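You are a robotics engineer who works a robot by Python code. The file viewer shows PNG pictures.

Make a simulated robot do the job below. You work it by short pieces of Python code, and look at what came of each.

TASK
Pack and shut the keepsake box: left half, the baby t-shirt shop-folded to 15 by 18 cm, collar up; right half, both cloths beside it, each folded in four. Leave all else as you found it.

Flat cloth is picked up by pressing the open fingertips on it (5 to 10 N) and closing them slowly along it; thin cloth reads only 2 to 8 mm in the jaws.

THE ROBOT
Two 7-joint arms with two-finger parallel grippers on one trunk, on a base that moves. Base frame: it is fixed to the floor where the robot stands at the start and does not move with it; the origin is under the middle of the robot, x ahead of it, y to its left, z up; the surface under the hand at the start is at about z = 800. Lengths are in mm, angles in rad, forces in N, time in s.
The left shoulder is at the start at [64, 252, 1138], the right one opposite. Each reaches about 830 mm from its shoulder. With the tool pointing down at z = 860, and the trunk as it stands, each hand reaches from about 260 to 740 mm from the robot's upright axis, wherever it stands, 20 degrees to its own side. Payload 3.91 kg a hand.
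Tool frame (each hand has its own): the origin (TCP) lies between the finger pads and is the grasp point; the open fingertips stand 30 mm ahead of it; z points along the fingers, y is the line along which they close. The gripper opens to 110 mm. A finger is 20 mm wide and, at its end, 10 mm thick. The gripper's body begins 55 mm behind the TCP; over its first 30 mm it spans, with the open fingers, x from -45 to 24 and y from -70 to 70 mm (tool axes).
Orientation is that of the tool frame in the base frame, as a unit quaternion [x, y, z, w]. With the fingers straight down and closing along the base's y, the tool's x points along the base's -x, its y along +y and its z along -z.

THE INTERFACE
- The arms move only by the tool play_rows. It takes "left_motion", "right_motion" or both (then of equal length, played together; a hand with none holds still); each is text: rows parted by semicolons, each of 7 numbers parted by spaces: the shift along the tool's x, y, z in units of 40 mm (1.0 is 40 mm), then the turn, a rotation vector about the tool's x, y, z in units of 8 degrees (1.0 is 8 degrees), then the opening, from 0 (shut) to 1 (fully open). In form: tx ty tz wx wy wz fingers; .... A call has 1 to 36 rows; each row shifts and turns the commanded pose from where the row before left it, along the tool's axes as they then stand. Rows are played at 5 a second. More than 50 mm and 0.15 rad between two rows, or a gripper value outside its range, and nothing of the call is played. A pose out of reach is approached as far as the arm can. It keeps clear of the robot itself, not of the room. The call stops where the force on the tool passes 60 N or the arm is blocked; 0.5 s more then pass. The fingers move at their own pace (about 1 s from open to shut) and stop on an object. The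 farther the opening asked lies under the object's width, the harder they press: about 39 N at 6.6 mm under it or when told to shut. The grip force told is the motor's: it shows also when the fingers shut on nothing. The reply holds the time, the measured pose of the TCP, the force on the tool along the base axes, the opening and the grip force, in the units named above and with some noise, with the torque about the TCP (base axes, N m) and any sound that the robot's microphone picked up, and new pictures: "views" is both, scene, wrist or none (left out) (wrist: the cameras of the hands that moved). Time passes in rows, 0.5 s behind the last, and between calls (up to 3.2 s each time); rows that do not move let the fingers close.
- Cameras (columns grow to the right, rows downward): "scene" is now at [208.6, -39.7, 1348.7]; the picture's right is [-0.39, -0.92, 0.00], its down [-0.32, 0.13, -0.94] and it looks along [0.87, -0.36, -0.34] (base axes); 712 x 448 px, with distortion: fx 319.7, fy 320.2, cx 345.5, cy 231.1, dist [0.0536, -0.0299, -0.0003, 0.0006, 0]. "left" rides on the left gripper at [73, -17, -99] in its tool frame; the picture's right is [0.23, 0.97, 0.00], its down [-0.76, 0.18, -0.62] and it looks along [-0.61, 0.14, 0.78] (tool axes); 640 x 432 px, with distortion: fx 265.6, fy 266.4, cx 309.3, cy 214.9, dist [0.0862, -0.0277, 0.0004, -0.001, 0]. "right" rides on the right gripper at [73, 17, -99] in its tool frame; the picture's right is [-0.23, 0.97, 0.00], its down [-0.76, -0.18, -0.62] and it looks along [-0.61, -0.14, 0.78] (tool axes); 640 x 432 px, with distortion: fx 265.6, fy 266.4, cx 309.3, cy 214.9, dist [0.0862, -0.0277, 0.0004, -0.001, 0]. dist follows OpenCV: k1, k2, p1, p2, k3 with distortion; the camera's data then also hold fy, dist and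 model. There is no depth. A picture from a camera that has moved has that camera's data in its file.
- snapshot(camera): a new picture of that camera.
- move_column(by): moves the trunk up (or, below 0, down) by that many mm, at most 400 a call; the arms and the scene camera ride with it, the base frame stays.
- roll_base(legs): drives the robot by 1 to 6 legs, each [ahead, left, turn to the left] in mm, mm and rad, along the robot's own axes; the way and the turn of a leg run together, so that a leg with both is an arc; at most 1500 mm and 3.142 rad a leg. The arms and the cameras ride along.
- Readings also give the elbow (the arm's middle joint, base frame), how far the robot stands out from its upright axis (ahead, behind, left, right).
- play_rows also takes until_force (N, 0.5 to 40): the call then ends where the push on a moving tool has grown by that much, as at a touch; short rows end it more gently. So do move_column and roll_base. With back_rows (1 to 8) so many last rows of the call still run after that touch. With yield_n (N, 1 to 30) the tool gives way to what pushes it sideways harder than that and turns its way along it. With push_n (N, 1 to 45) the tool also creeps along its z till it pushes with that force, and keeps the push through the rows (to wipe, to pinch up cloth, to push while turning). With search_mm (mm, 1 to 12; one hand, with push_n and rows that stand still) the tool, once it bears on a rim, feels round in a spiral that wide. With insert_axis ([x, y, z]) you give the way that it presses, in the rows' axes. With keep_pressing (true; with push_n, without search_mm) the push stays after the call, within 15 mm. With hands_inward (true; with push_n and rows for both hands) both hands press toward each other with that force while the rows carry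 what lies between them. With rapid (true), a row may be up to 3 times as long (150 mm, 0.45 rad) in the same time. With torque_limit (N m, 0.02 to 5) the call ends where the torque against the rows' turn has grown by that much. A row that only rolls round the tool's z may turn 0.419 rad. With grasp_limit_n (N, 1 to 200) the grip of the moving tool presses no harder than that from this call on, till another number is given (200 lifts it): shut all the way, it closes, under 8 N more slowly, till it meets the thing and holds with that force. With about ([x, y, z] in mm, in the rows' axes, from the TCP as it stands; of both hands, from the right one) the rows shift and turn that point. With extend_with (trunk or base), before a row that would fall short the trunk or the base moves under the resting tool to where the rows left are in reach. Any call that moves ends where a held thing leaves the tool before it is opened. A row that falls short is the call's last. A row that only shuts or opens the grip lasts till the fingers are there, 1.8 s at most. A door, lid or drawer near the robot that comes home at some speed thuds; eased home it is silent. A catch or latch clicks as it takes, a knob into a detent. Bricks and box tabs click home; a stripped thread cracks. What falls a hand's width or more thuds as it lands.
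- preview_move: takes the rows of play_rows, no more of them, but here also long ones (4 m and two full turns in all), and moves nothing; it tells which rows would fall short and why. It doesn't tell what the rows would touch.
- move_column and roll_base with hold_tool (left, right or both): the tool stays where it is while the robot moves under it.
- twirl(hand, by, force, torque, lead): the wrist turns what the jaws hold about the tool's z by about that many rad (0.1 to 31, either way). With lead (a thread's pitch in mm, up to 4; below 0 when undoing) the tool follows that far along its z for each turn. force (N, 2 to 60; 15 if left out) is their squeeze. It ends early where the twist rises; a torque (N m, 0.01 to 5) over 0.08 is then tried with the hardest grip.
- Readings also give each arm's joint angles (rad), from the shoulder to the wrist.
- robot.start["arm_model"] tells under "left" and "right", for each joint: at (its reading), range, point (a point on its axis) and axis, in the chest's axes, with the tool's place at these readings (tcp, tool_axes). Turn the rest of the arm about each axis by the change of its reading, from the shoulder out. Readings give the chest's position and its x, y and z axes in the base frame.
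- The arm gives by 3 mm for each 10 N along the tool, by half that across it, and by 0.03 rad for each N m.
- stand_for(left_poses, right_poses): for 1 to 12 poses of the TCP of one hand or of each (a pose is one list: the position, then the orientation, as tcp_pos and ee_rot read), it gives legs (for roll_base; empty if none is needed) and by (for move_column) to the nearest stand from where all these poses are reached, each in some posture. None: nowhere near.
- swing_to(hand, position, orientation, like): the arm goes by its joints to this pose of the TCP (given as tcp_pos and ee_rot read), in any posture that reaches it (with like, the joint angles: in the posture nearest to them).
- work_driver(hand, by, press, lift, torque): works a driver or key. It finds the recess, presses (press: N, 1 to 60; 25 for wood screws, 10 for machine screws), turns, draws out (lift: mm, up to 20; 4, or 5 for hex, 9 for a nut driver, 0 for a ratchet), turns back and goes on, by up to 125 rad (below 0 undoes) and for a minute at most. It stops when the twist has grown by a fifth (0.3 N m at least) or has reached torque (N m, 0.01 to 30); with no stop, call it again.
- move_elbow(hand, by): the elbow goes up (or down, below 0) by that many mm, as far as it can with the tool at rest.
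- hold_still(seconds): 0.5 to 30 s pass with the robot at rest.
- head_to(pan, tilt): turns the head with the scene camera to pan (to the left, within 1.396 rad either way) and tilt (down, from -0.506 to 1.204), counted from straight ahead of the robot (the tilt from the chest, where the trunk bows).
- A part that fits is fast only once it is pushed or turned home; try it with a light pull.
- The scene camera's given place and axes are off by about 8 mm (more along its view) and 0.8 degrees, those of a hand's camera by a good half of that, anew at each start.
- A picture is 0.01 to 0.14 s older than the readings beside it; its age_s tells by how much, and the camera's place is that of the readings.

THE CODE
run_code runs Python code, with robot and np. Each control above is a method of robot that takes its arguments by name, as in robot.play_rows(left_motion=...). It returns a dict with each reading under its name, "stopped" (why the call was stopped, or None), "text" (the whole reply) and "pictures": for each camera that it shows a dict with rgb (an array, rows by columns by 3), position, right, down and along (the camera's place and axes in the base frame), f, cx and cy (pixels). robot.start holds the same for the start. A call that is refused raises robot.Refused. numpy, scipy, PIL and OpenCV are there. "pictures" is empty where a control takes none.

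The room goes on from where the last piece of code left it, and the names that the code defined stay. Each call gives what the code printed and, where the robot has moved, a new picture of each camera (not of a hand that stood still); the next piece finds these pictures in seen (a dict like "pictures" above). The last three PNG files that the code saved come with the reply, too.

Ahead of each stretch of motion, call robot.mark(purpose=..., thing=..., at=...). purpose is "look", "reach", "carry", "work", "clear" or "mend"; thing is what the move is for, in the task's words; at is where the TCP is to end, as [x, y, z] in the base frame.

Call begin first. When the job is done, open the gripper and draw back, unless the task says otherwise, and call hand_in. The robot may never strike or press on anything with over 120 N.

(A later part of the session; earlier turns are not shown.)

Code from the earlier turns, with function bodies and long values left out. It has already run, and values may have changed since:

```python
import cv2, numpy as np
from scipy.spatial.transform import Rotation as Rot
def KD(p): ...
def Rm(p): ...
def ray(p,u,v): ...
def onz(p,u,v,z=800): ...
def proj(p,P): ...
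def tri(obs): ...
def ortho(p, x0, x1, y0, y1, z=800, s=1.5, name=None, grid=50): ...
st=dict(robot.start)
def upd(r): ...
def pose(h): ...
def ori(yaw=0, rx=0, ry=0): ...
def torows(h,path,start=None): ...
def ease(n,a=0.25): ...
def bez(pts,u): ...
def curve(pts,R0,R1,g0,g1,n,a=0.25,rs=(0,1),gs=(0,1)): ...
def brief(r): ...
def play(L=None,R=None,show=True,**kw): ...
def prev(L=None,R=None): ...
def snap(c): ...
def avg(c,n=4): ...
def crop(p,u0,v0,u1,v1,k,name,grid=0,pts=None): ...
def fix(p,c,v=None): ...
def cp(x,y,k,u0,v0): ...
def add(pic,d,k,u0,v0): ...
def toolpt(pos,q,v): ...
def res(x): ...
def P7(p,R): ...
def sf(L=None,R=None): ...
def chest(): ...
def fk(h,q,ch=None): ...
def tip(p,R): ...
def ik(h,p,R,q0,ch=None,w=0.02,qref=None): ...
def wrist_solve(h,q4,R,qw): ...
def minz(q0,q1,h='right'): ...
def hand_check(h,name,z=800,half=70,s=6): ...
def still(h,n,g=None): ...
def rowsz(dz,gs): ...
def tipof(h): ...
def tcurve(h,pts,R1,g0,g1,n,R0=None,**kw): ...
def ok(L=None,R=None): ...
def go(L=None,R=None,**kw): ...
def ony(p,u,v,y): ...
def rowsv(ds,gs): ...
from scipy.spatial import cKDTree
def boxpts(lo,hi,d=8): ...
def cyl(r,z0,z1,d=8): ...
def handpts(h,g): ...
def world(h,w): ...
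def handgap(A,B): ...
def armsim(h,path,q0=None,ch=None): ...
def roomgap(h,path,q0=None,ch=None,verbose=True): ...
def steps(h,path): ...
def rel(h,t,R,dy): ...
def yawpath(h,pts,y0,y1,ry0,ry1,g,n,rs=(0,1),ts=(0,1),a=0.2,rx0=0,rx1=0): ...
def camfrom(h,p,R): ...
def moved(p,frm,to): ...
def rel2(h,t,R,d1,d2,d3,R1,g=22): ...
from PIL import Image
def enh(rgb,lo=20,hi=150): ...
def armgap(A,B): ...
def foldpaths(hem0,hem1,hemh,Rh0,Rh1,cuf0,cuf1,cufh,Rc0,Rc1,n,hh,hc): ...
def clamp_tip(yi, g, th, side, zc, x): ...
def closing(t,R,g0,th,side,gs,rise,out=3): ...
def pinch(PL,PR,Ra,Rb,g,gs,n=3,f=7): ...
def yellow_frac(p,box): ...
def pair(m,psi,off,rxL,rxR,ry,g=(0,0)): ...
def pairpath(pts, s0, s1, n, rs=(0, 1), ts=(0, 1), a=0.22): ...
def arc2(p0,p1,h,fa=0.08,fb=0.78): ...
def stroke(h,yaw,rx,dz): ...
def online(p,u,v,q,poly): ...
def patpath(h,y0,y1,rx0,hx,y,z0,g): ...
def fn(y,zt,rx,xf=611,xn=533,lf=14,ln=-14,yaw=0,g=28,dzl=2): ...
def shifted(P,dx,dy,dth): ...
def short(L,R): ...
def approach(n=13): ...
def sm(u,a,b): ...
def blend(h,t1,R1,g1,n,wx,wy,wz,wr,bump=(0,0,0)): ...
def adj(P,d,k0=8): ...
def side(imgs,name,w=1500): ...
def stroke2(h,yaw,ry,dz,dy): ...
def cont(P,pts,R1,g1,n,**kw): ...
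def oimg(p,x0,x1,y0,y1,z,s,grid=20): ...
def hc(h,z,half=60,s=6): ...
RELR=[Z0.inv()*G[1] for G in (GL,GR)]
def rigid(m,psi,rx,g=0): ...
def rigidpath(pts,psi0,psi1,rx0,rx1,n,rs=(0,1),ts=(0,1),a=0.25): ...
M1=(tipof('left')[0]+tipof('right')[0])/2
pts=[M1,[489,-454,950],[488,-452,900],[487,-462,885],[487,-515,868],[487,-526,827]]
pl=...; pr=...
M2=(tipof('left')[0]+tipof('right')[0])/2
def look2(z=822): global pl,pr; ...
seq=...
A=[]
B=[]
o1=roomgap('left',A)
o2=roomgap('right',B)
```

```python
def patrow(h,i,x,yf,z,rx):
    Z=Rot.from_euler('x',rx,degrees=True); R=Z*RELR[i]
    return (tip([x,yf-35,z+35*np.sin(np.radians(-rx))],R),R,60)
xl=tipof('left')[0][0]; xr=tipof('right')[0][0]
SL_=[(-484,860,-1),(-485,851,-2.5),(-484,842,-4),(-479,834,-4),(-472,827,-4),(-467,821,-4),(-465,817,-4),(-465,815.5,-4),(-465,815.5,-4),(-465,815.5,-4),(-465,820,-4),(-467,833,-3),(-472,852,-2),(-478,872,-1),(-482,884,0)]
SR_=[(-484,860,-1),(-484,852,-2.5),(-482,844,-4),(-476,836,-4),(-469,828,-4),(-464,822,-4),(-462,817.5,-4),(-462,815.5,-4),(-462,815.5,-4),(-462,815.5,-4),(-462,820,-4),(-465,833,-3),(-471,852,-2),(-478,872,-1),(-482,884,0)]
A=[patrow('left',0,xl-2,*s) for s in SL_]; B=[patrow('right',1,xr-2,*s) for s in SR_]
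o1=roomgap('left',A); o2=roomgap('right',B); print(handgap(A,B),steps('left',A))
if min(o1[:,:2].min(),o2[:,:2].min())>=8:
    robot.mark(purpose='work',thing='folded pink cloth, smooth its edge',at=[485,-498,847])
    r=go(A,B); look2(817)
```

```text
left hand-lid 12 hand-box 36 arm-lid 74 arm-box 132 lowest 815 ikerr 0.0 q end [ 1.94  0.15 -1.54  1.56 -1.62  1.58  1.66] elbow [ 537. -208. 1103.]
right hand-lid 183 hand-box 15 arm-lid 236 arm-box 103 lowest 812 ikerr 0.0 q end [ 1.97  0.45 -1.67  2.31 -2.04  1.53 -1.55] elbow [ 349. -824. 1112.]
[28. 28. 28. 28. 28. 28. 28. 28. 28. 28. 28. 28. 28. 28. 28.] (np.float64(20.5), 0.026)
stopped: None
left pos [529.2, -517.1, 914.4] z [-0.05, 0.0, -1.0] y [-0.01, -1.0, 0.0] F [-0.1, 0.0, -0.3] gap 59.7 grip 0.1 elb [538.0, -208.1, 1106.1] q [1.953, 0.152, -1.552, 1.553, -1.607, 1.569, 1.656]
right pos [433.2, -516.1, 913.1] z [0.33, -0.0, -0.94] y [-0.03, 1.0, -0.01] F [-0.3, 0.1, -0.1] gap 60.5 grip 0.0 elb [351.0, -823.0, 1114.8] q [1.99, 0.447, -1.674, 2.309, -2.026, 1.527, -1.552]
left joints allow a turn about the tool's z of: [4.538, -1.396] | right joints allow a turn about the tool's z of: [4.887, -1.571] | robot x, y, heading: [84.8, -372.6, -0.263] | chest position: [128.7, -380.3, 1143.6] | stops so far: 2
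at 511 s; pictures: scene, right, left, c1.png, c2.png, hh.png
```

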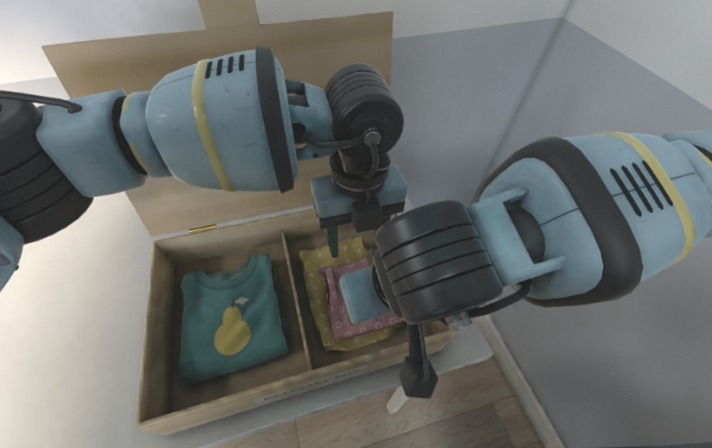

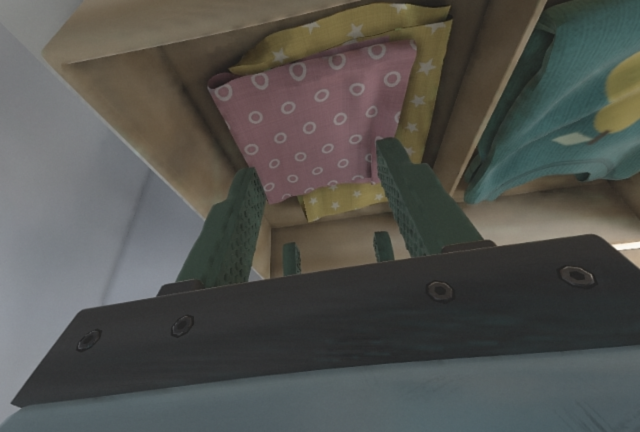

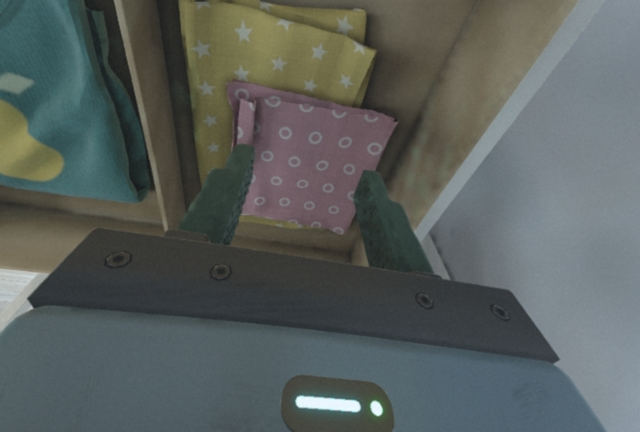

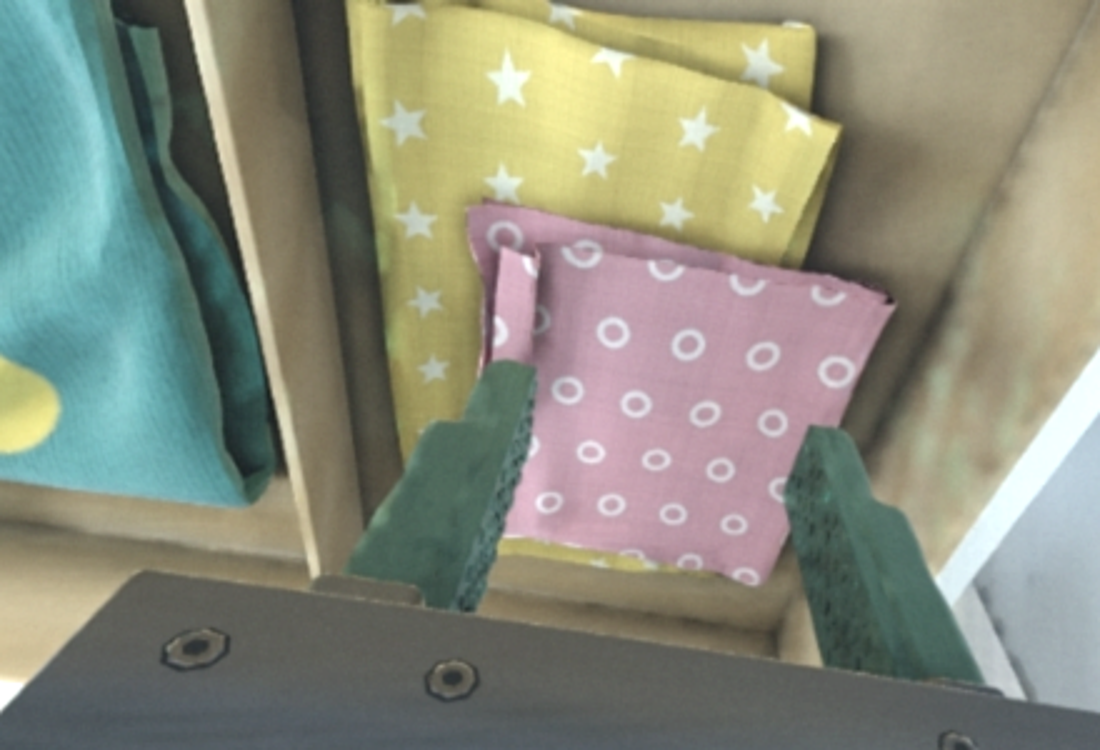

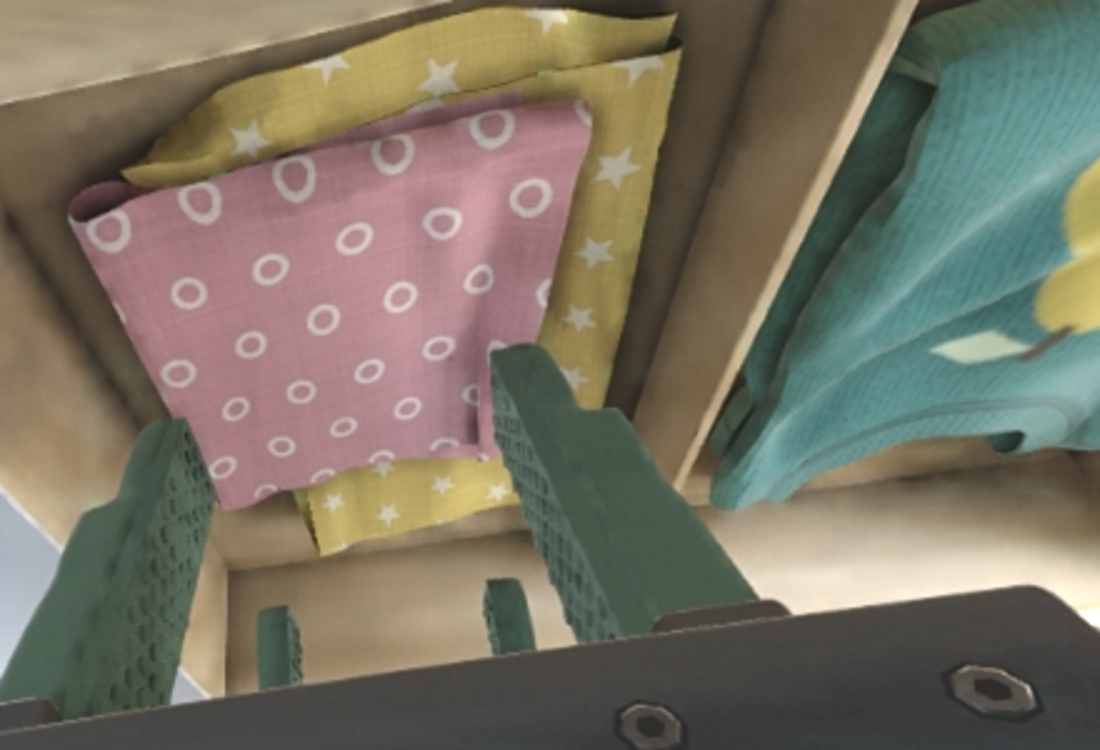

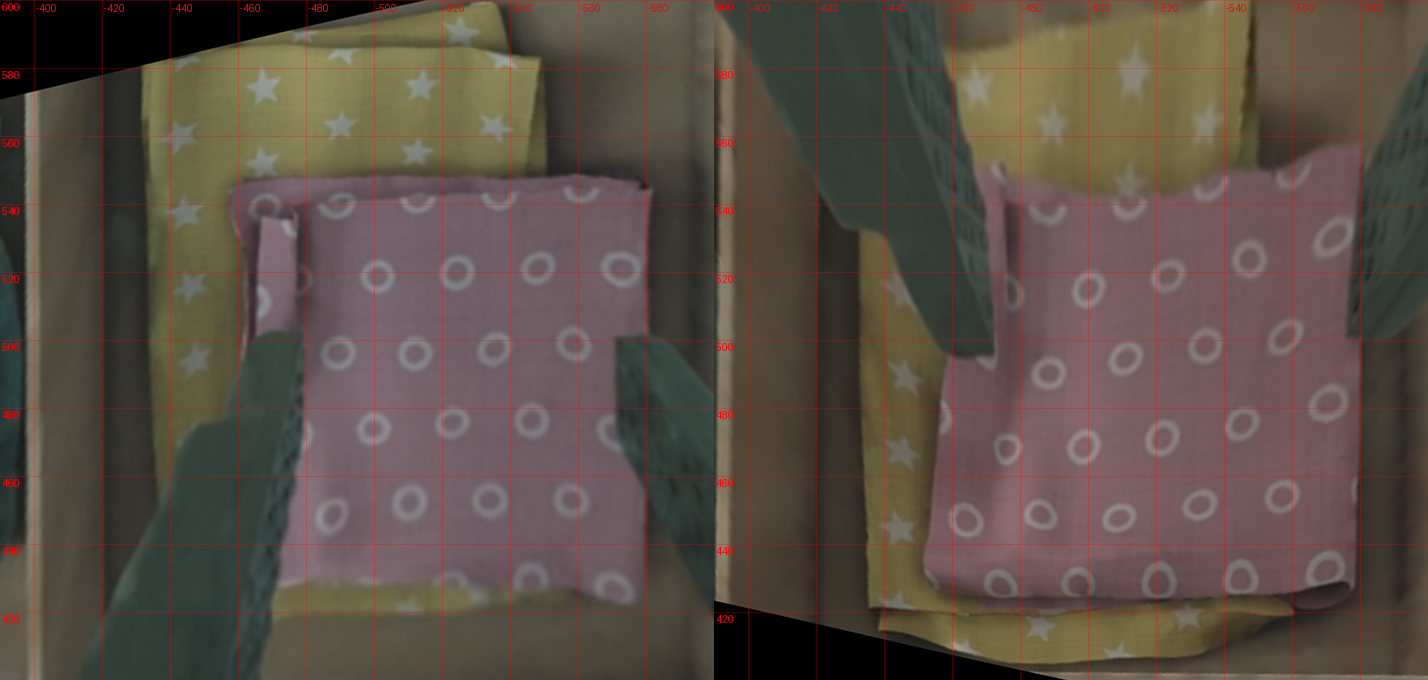

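```python
cands=[]
def scan(name,v,depth=0):
    if isinstance(v,dict):
        if 'rgb' in v and 'position' in v:
            try:
                P=np.array([[712,-412,1180],[701,-412,1129]],float); uv=proj(v,P); H,W=v['rgb'].shape[:2]
                fr=((P-np.array(v['position']))@np.array(v['along'])>50).all()
                if fr and (uv[:,0]>0).all() and (uv[:,0]<W).all() and (uv[:,1]>0).all() and (uv[:,1]<H).all(): cands.append((name,v,uv))
            except Exception as e: pass
        elif depth<2:
            for k,x in v.items(): scan(name+'.'+str(k),x,depth+1)
    elif isinstance(v,(list,tuple)) and depth<2 and len(v)<30:
        for k,x in enumerate(v): scan(name+'.'+str(k),x,depth+1)
for k,v in list(globals().items()):
    if not k.startswith('_') and k not in('cands',): scan(k,v)
scan('start',robot.start)
print([(n,np.round(v['position']).tolist(),uv.round().tolist()) for n,v,uv in cands])
ps=fix(avg('scene',4),'scene')
for u,v in [(443,250),(555,440),(500,345)]: print('floor',onz(ps,u,v,0).round())
d_=ray(ps,565,18); o_=np.array(ps['position']); print('corner',(o_+d_*(915-o_[0])/d_[0]).round())
# tab on the lid plane
nl=np.array([np.cos(np.radians(14.1)),0,-np.sin(np.radians(14.1))]); H0=np.array([638,0,878.])
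def onlid(p,u,v):
    d=ray(p,u,v); o=np.array(p['position']); return o+d*((H0-o)@nl)/(d@nl)
for u,v in [(42,45.5),(393,12),(206,29),(259,23),(199,0),(256,0)]: print((u,v),onlid(ps,u,v).round(1))
crop(ps,160,0,320,60,8,'c1.png',grid=10)
print([ (j['range']) for j in robot.start['arm_model']['left']['joints']] if 'joints' in robot.start['arm_model']['left'] else robot.start['arm_model']['left'])
```

```text
[('s.pictures.scene', [209.0, -40.0, 1349.0], [[422.0, 206.0], [423.0, 232.0]]), ('st.pictures.scene', [209.0, -40.0, 1349.0], [[422.0, 206.0], [423.0, 232.0]]), ('q', [209.0, -40.0, 1349.0], [[422.0, 206.0], [423.0, 232.0]]), ('S0', [210.0, -42.0, 1346.0], [[414.0, 206.0], [416.0, 232.0]]), ('start.pictures.scene', [209.0, -40.0, 1349.0], [[422.0, 206.0], [423.0, 232.0]])]
floor [  966. -1127.     0.]
floor [  173. -1141.     0.]
floor [  498. -1139.     0.]
corner [  915. -1110.  1000.]
(42, 45.5) [ 700.9 -218.9 1128.3]
(393, 12) [ 700.6 -607.2 1127.4]
(206, 29) [ 700.9 -382.7 1128.6]
(259, 23) [ 701.2 -441.8 1129.6]
(199, 0) [ 707.3 -383.9 1153.9]
(256, 0) [ 706.4 -443.3 1150.2]
{'at': [2.56581, 0.0733, -1.27671, 1.76941, -0.98663, 1.75406, -1.30428], 'range': [[-1.15192, 2.96706], [-0.40143, 2.56563], [-2.56563, 2.56563], [0.03491, 2.51327], [-2.86234, 2.86234], [-2.00713, 2.00713], [-3.00197, 3.00197]], 'point': [[20.0, 182.0, 0.0], [20.0, 252.0, 0.0], [74.2, 259.3, 83.5], [194.6, 247.7, 284.9], [179.0, 150.8, 315.4], [114.7, -47.7, 325.3], [139.8, -47.7, 276.4]], 'axis': [[0.0, -1.0, 0.0], [-0.8388, 0.0, 0.5445], [-0.543, -0.0732, -0.8365], [0.8143, -0.2891, -0.5033], [0.3082, 0.9502, -0.0472], [0.8594, -0.2567, 0.4422], [-0.4574, 0.0008, 0.8893]], 'slides': [False, False, False, False, False, False, False], 'tcp': [201.6, -47.8, 156.3], 'tool_axes': [[-0.8892,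 -0.0068, -0.4574], [-0.0057, 1.0, -0.0038], [0.4574, -0.0008, -0.8893]]}
at 511 s; pictures: c1.png
```

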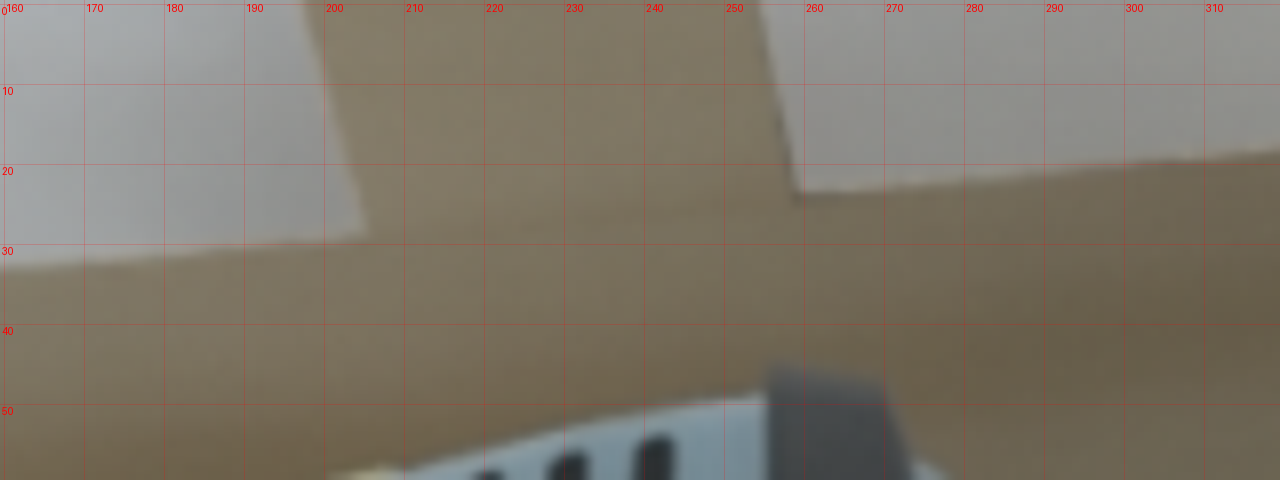

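```python
robot.mark(purpose='look',thing='lid of the keepsake box, its tab',at=list(st['left_tcp_pos']))
r=upd(robot.head_to(pan=0,tilt=0.78))
ps=fix(avg('scene',6),'scene'); crop(ps,160,0,340,110,7,'c1.png',grid=10)
```

```text
at 512 s; pictures: scene, c1.png
```

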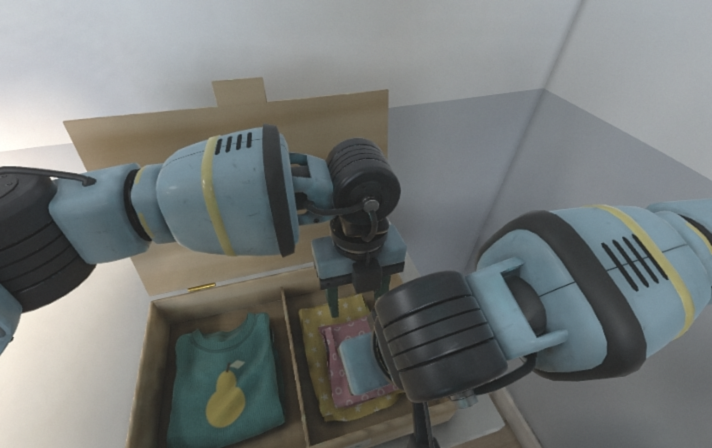

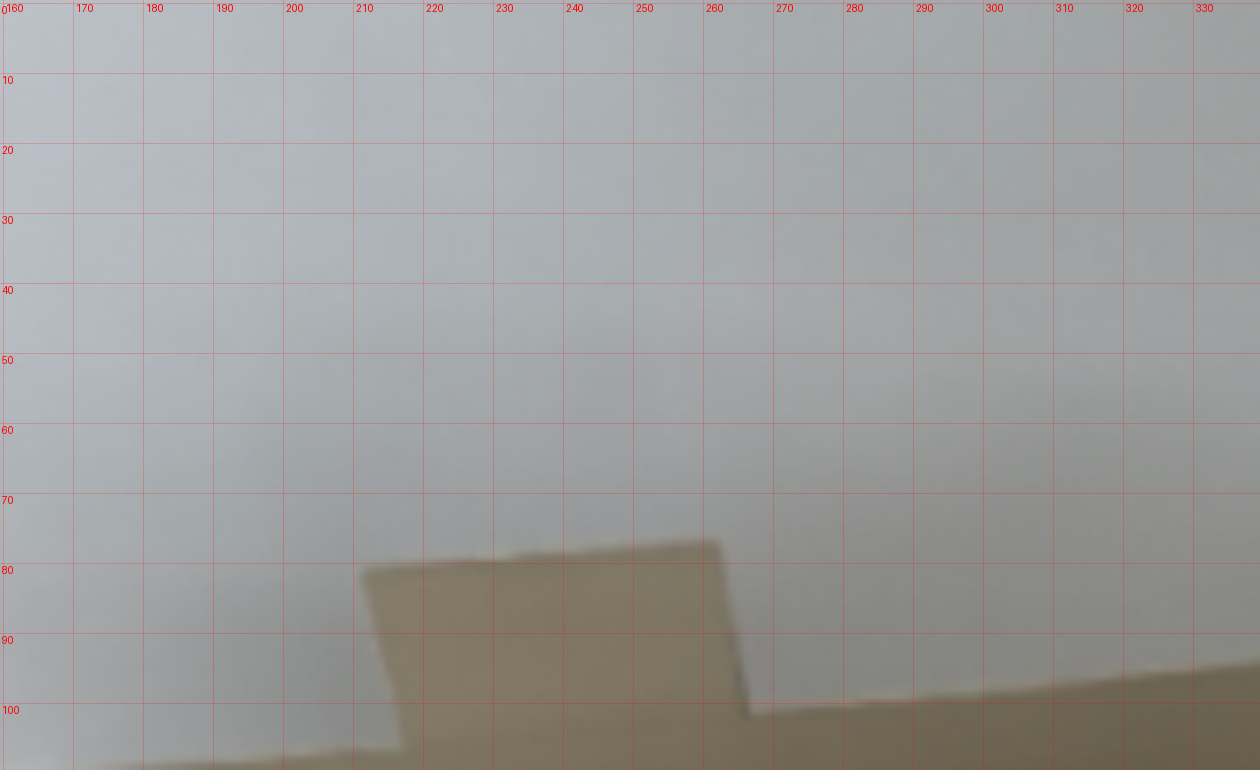

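```python
for u,v in [(63.5,121),(388,90),(217,106.5),(266.5,101.5),(211,81),(262.5,76.8),(150,299)]:
    X=onlid(ps,u,v); print((u,v),X.round(1),'r',np.linalg.norm((X-H0)[[0,2]]).round(1))
crop(ps,130,260,330,320,6,'c2.png',grid=10)
def lidpt(th,r,off=0):  # th: lid angle above closed (deg); off: toward the outer (top) face
    t=np.radians(th); return np.array([636-r*np.cos(t)+off*np.sin(t),-412,876+r*np.sin(t)+off*np.cos(t)])
def lidpose(th,ry,r=280,dep=12,yaw=180,g=0):
    R=ori(yaw,0,ry); return (tip(lidpt(th,r)+dep*R.apply([0,0,1]),R),R,g)
for ry0,ry1 in [(14,14),(0,14),(-20,14),(-20,25)]:
    ths=np.linspace(104,0,14); P=[lidpose(t,ry0+(ry1-ry0)*(104-t)/104) for t in ths]
    pre=[(np.array([540,-430,1100.]),P[0][1],0),(np.array([640,-412,1230.]),P[0][1],0)]
    rest=[(np.array([250,-720,980.]),ori(-15,0,0),0)]*(len(P)+2)
    print(ry0,ry1,short(pre+P,rest)); sim=armsim('left',pre+P); print(sim[2][0].round(2),sim[2][2][3].round(),sim[-1][0].round(2),sim[-1][2][3].round())
```

```text
(63.5, 121) [ 701.  -219.  1128.6] r 258.4
(388, 90) [ 700.8 -607.1 1128.1] r 257.8
(217, 106.5) [ 701.  -381.9 1128.8] r 258.6
(266.5, 101.5) [ 701.1 -441.9 1129.2] r 259.0
(211, 81) [ 707.8 -382.5 1156.1] r 286.7
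(262.5, 76.8) [ 707.9 -442.3 1156.3] r 286.9
(150, 299) [ 636.6 -217.8  872.3] r 5.8
14 14 right hand would fall short: row 1, 2, 3, 4, 5, 6, 7, 8, 9, 10, 11, 12, 13, 14, 15, 16 (row 1: joint 4 at its end (1 is at the sho
[ 2.5  -0.12 -2.56  0.26 -0.35  2.    0.57] [ 493. -275. 1257.] [ 2.76 -0.06 -2.39  2.22 -0.74  0.48  1.6 ] [ 455. -250. 1336.]
0 14 right hand would fall short: row 1, 2, 3, 4, 5, 6, 7, 8, 9, 10, 11, 12, 13, 14, 15, 16 (row 1: joint 4 at its end (1 is at the sho
[ 2.4   0.21 -1.5   0.89 -1.38  1.9   0.99] [ 521. -186. 1252.] [ 2.01  0.36 -1.74  2.22 -1.49  1.32  2.1 ] [ 545. -140. 1119.]
-20 14 right hand would fall short: row 1, 2, 3, 4, 5, 6, 7, 8, 9, 10, 11, 12, 13, 14, 15, 16 (row 1: joint 4 at its end (1 is at the sho
[ 2.36  0.34 -1.42  1.32 -1.67  1.78  1.22] [ 528. -140. 1241.] [ 1.89  0.37 -1.63  2.22 -1.54  1.44  2.11] [ 542. -135. 1084.]
-20 25 right hand would fall short: row 1, 2, 3, 4, 5, 6, 7, 8, 9, 10, 11, 12, 13, 14, 15, 16 (row 1: joint 4 at its end (1 is at the sho
[ 2.36  0.34 -1.42  1.32 -1.67  1.78  1.22] [ 528. -140. 1241.] [ 1.82  0.42 -1.58  2.13 -1.39  1.43  1.95] [ 537. -118. 1064.]
at 512 s; pictures: scene, c2.png
```

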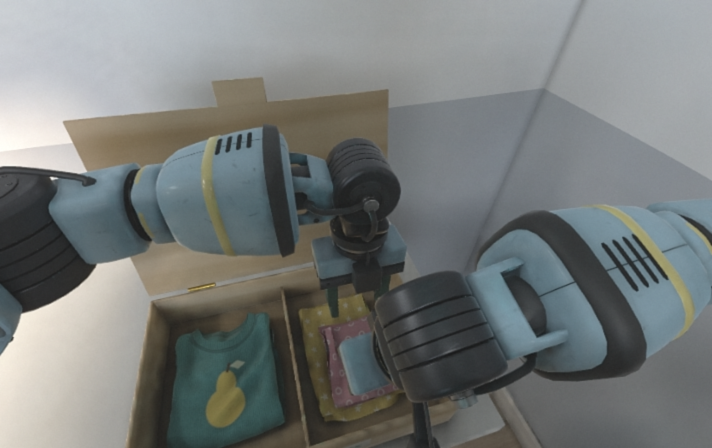

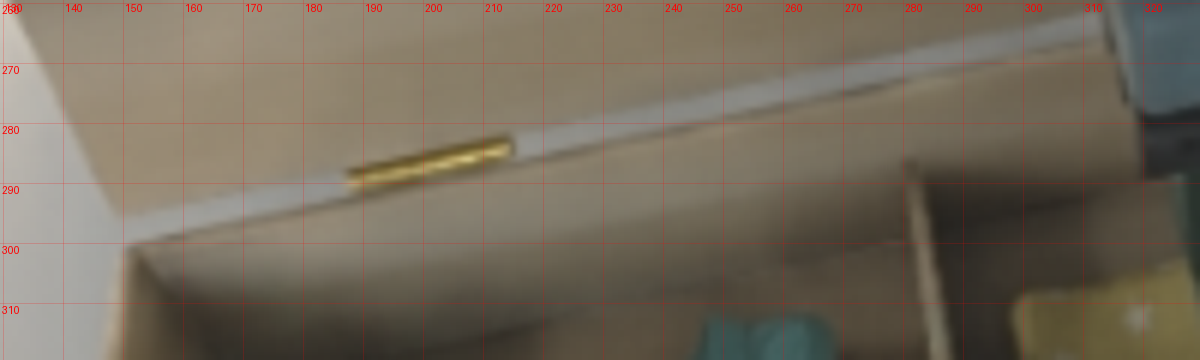

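```python
AX=np.array([637.5,-412,874.5])
def lidpt(th,r):
    t=np.radians(th); return AX+r*np.array([-np.cos(t),0,np.sin(t)])
def lidpose(th,ry,r=282,dep=12,yaw=180,g=0):
    R=ori(yaw,0,ry); return (tip(lidpt(th,r)+dep*R.apply([0,0,1]),R),R,g)
Rl=ori(180,0,-8); Rr=ori(-10,0,-8)
th0=104.4; tp=lidpt(th0,282)+12*Rl.apply([0,0,1]); print(tp)
A=tcurve('left',[[520,-470,1020],[560,-412,1200],tp+[-22,0,26]],Rl,60,92,16,rs=(0.35,1),a=0.22)
B=tcurve('right',[[435,-560,970],[460,-700,975],[545,-728,970]],Rr,60,60,16,a=0.22)
print(steps('left',A),steps('right',B),handgap(A,B),armgap(A,B)); roomgap('left',A); roomgap('right',B)
TAB=np.array([lidpt(th0,r)+[0,y,0] for r in range(260,293,4) for y in range(-30,31,5)]); print([round(cKDTree(TAB).query(world('left',w))[0].min()) for w in A])
for ry1 in (-8,0,8,14):
    P=[lidpose(t,-8+(ry1+8)*(th0-t)/th0) for t in np.linspace(th0,-1,14)]
    print(ry1,short(A+P,B+[B[-1]]*len(P)))
```

```text
[ 709.3  -412.   1135.76]
(np.float64(29.1), 0.022) (np.float64(21.1), 0.021) [ 27.  27.  29.  32.  35.  37.  42.  63.  94. 123. 150. 178. 200. 213. 219. 222.] [61, 63, 64, 67, 62, 66, 74, 90, 110, 133, 158, 184, 206, 218, 224, 227]
left hand-lid 31 hand-box 57 arm-lid 90 arm-box 177 lowest 893 ikerr 0.0 q end [ 2.39  0.27 -1.37  1.11 -1.52  1.92  1.13] elbow [ 523. -164. 1253.]
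right hand-lid 108 hand-box 48 arm-lid 178 arm-box 169 lowest 887 ikerr 0.0 q end [ 2.11  0.81 -1.51  1.78 -1.59  1.57 -2.25] elbow [ 265. -906. 1154.]
[121, 108, 91, 73, 61, 58, 61, 70, 81, 95, 103, 86, 63, 43, 29, 21]
-8 OK
0 OK
8 OK
14 OK
at 512 s; pictures: scene
```

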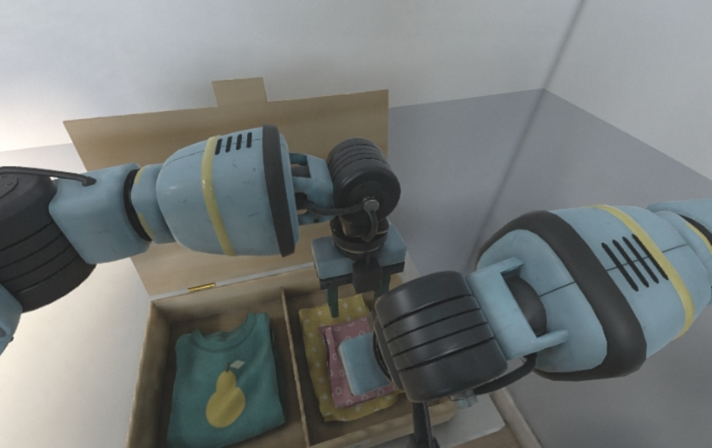

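```python
robot.mark(purpose='reach',thing='lid of the keepsake box, by its tab',at=[705,-412,1166])
r=go(A,B)
pl=fix(avg('left',4),'left'); ps=fix(avg('scene',6),'scene'); pr=fix(avg('right',4),'right')
crop(pl,160,60,480,260,4,'c1.png',grid=10); crop(ps,160,20,340,130,7,'c2.png',grid=10)
oimg(ps,370,650,-620,-200,820,3).save('o1.png'); print(tipof('left')[0])
```

```text
stopped: None
left pos [682.3, -413.1, 1192.4] z [0.14, 0.01, -0.99] y [-0.0, -1.0, -0.01] F [-0.3, -0.2, -0.5] gap 91.5 grip 0.0 elb [510.0, -159.9, 1284.0] q [2.515, 0.272, -1.604, 1.108, -1.333, 1.799, 1.108]
right pos [539.4, -729.4, 998.5] z [0.13, 0.0, -0.99] y [0.18, 0.98, 0.03] F [-0.2, -0.2, 0.3] gap 60.5 grip 0.0 elb [263.0, -906.9, 1151.0] q [2.1, 0.813, -1.492, 1.785, -1.592, 1.574, -2.257]
left joints allow a turn about the tool's z of: [4.014, -1.92] | right joints allow a turn about the tool's z of: [5.236, -0.698] | robot x, y, heading: [84.8, -372.6, -0.263] | chest position: [128.5, -380.3, 1143.9] | stops so far: 2
[ 686.55 -412.93 1162.7 ]
at 515 s; pictures: scene, right, left, c1.png, c2.png, o1.png
```

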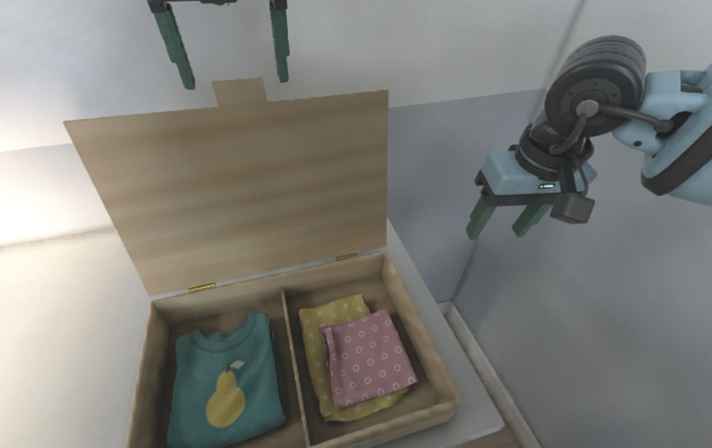

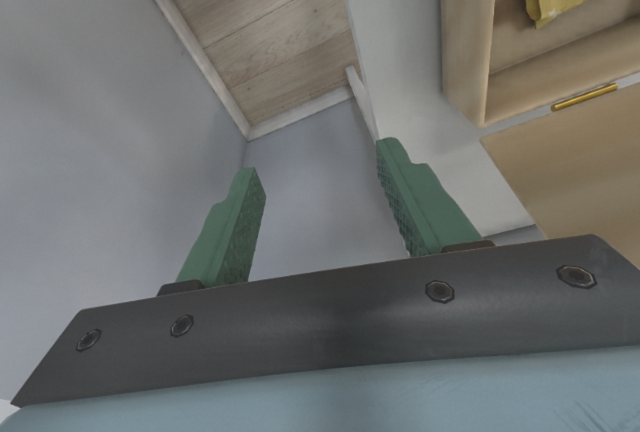

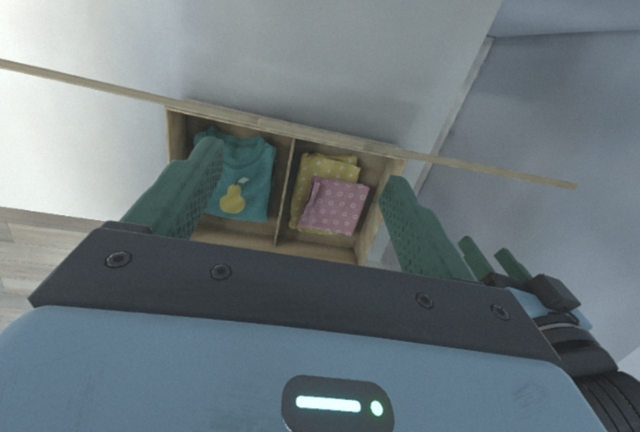

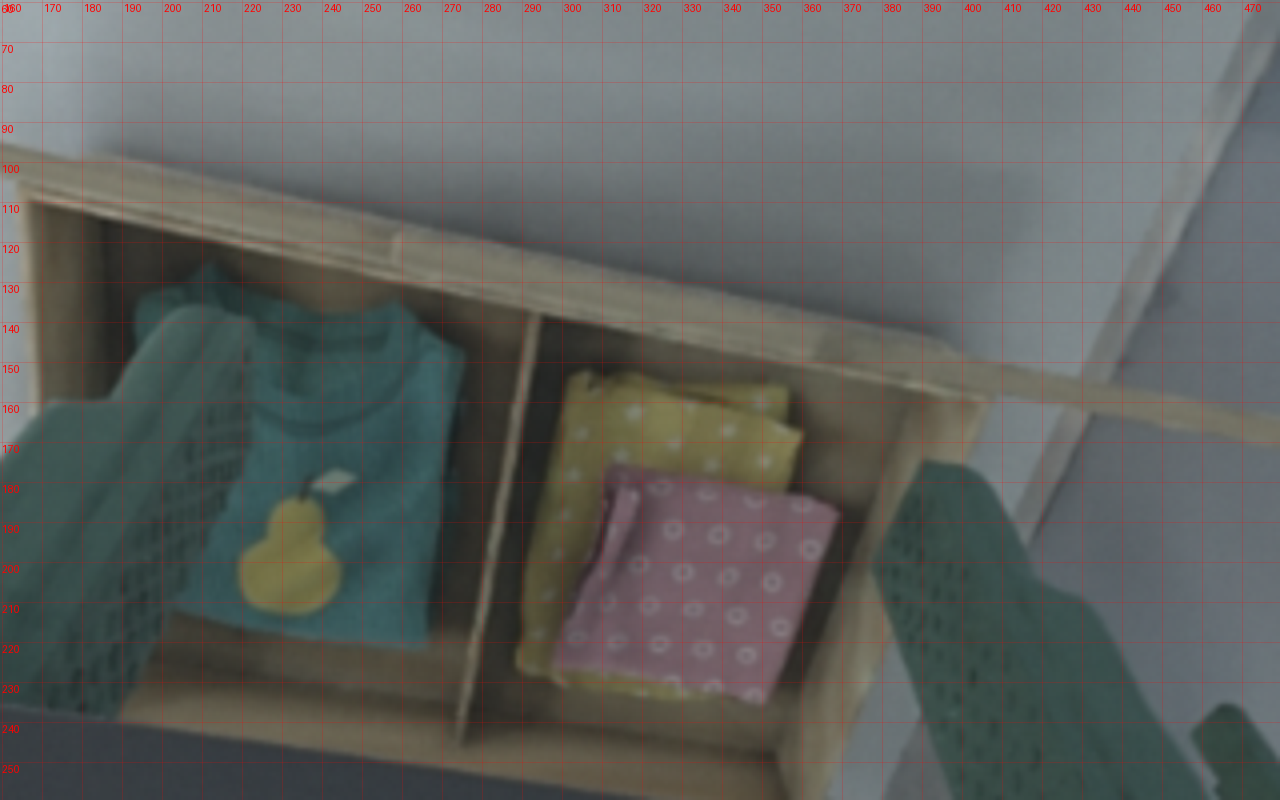

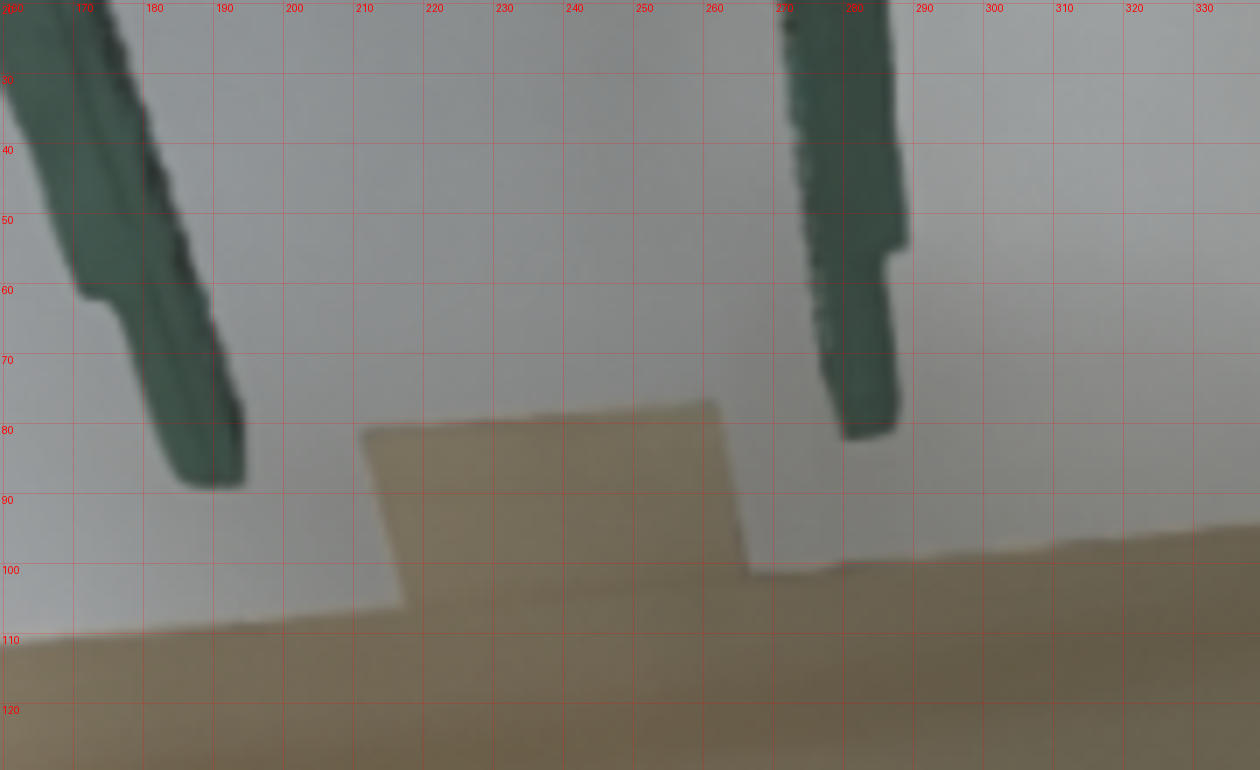

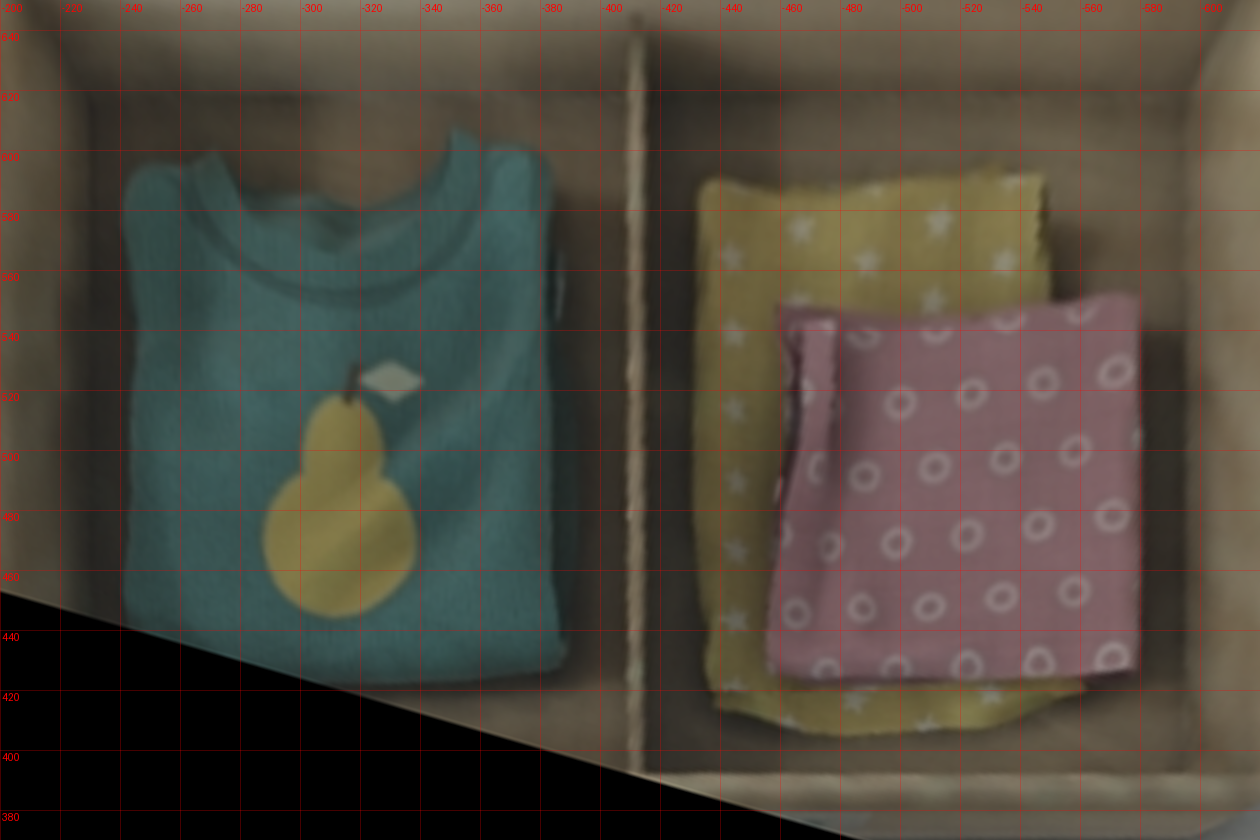

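```python
for nm,o in [('tab L outer',[(pl,258.5,117.5),(ps,211,81)]),('tab R outer',[(pl,364,141.5),(ps,262.3,76.8)]),('tab L inner',[(pl,257,125),(ps,211.3,82)]),('tab R inner',[(pl,361.5,149.5),(ps,262.5,78)]),('lid R corner',[(pl,576,184),(ps,388,90)]),('pin R end',[(pr,553,108),(ps,357,255)]),('pin L end',[(pr,617,87),(ps,335.5,259)]),('lid bottom R',[(pr,481,139),(ps,386,247)]),('box back R rim',[(pr,483,125),(ps,387,252)])]:
    X,e=tri(o); print(nm,X.round(1),np.round(e,1))
c_,R_=pose('left'); t_=tipof('left')[0]
print(proj(ps,np.array([t_+R_.apply([a,b,0]) for a in (10,-10) for b in (45.7,-45.7)])).round(1))
crop(ps,320,235,400,275,12,'c2.png',grid=5); crop(pr,440,60,640,180,6,'c1.png',grid=10); crop(pl,230,100,390,170,8,'c3.png',grid=10)
```

```text
tab L outer [ 710.4 -382.2 1155.6] [0. 0.]
tab R outer [ 710.1 -441.6 1155.8] [0.6 0.6]
tab L inner [ 706.6 -382.2 1155.8] [0.4 0.4]
tab R inner [ 705.6 -441.5 1156. ] [0.5 0.5]
lid R corner [ 703.7 -608.2 1126.9] [0.5 0.5]
pin R end [ 638.5 -552.7  871.3] [0.7 0.7]
pin L end [ 637.9 -512.9  873.8] [0.9 0.9]
lid bottom R [ 638.6 -607.4  877. ] [1.1 1.1]
box back R rim [ 627.6 -605.4  874.9] [0.4 0.4]
[[276.4  72.8]
 [194.7  78.3]
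 [278.9  81.3]
 [194.8  87.5]]
at 515 s; pictures: c2.png, c1.png, c3.png
```

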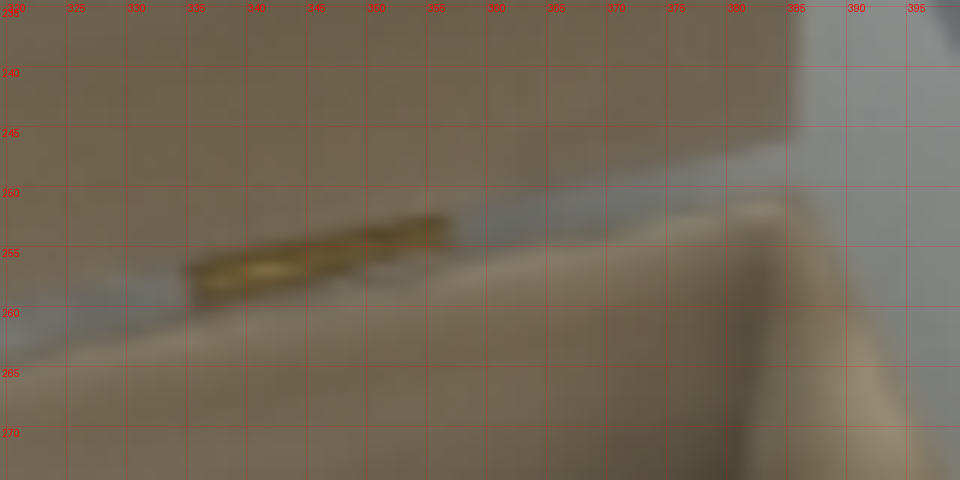

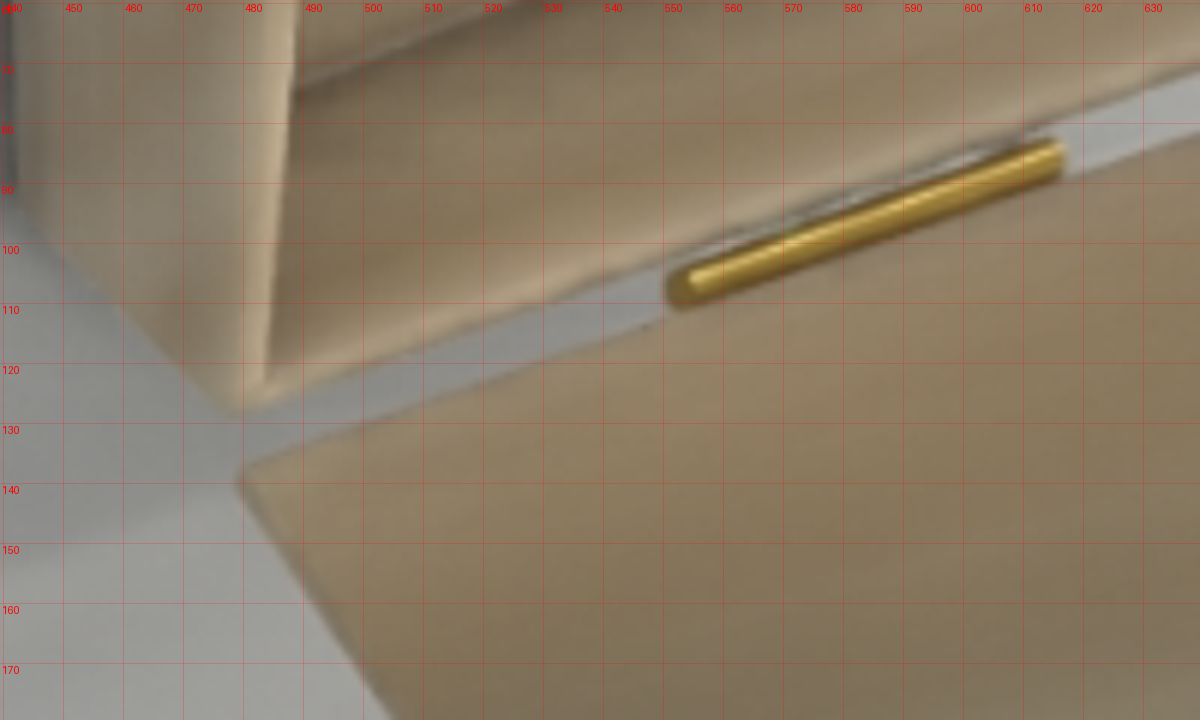

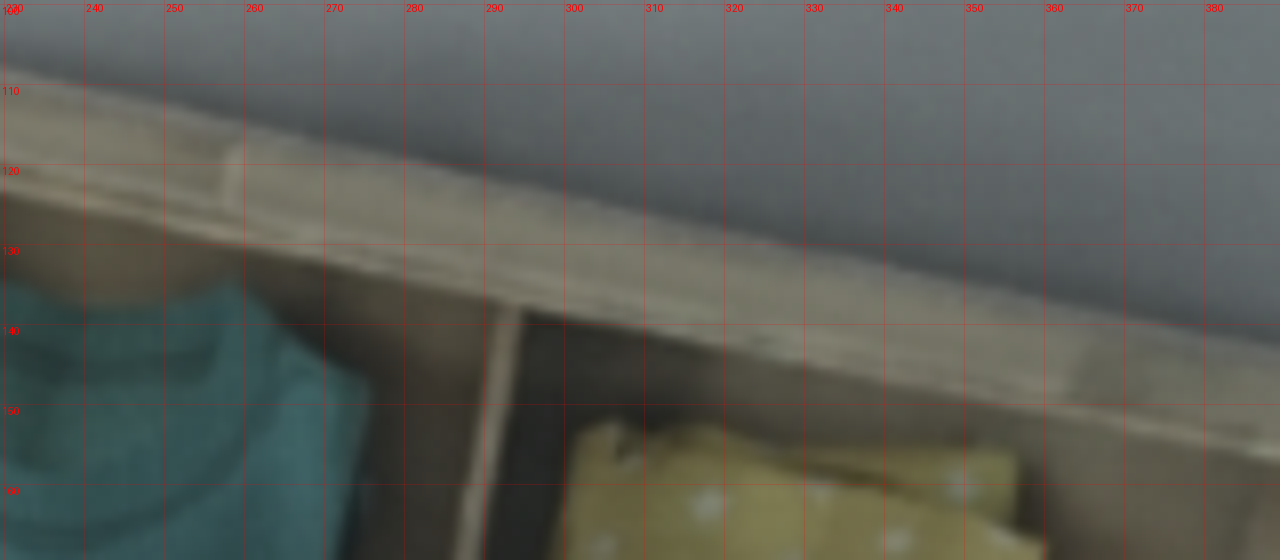

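```python
AX=np.array([638,-412,873.]); th0=104.0; RP=282.3
tp=lidpt(th0,RP)+12*Rl.apply([0,0,1]); print(tp)
A=tcurve('left',[tp+[-6,0,16],tp],Rl,92,74,5,a=0.3)
robot.mark(purpose='reach',thing='lid of the keepsake box, by its tab',at=list(tip(tp,Rl).round()))
go(A,None,show=False)
r=upd(robot.play_rows(left_motion=rowsz([],[0,0,0]),grasp_limit_n=10)); brief(r); print(tipof('left')[0], st['left_ft_force'])
ps=fix(avg('scene',4),'scene'); crop(ps,160,20,340,130,6,'c2.png')
```

```text
[ 707.96 -412.   1135.03]
stopped: None
left pos [704.1, -412.1, 1165.1] z [0.14, 0.0, -0.99] y [0.0, -1.0, -0.0] F [-0.1, 0.0, -0.5] gap 59.9 grip 11.2 elb [517.1, -162.2, 1268.1] q [2.464, 0.271, -1.621, 1.072, -1.367, 1.752, 1.07]
right pos [539.7, -729.7, 998.4] z [0.14, 0.0, -0.99] y [0.18, 0.98, 0.03] F [-0.3, -0.1, 0.4] gap 60.5 grip 0.0 elb [263.0, -906.9, 1151.0] q [2.098, 0.813, -1.492, 1.785, -1.593, 1.573, -2.257]
left joints allow a turn about the tool's z of: [4.014, -1.92] | robot x, y, heading: [84.8, -372.6, -0.263] | chest position: [128.5, -380.3, 1143.9] | stops so far: 2
[ 708.41 -412.04 1135.41] [-0.1, 0.0, -0.5]
at 519 s; pictures: scene, left, c2.png
```

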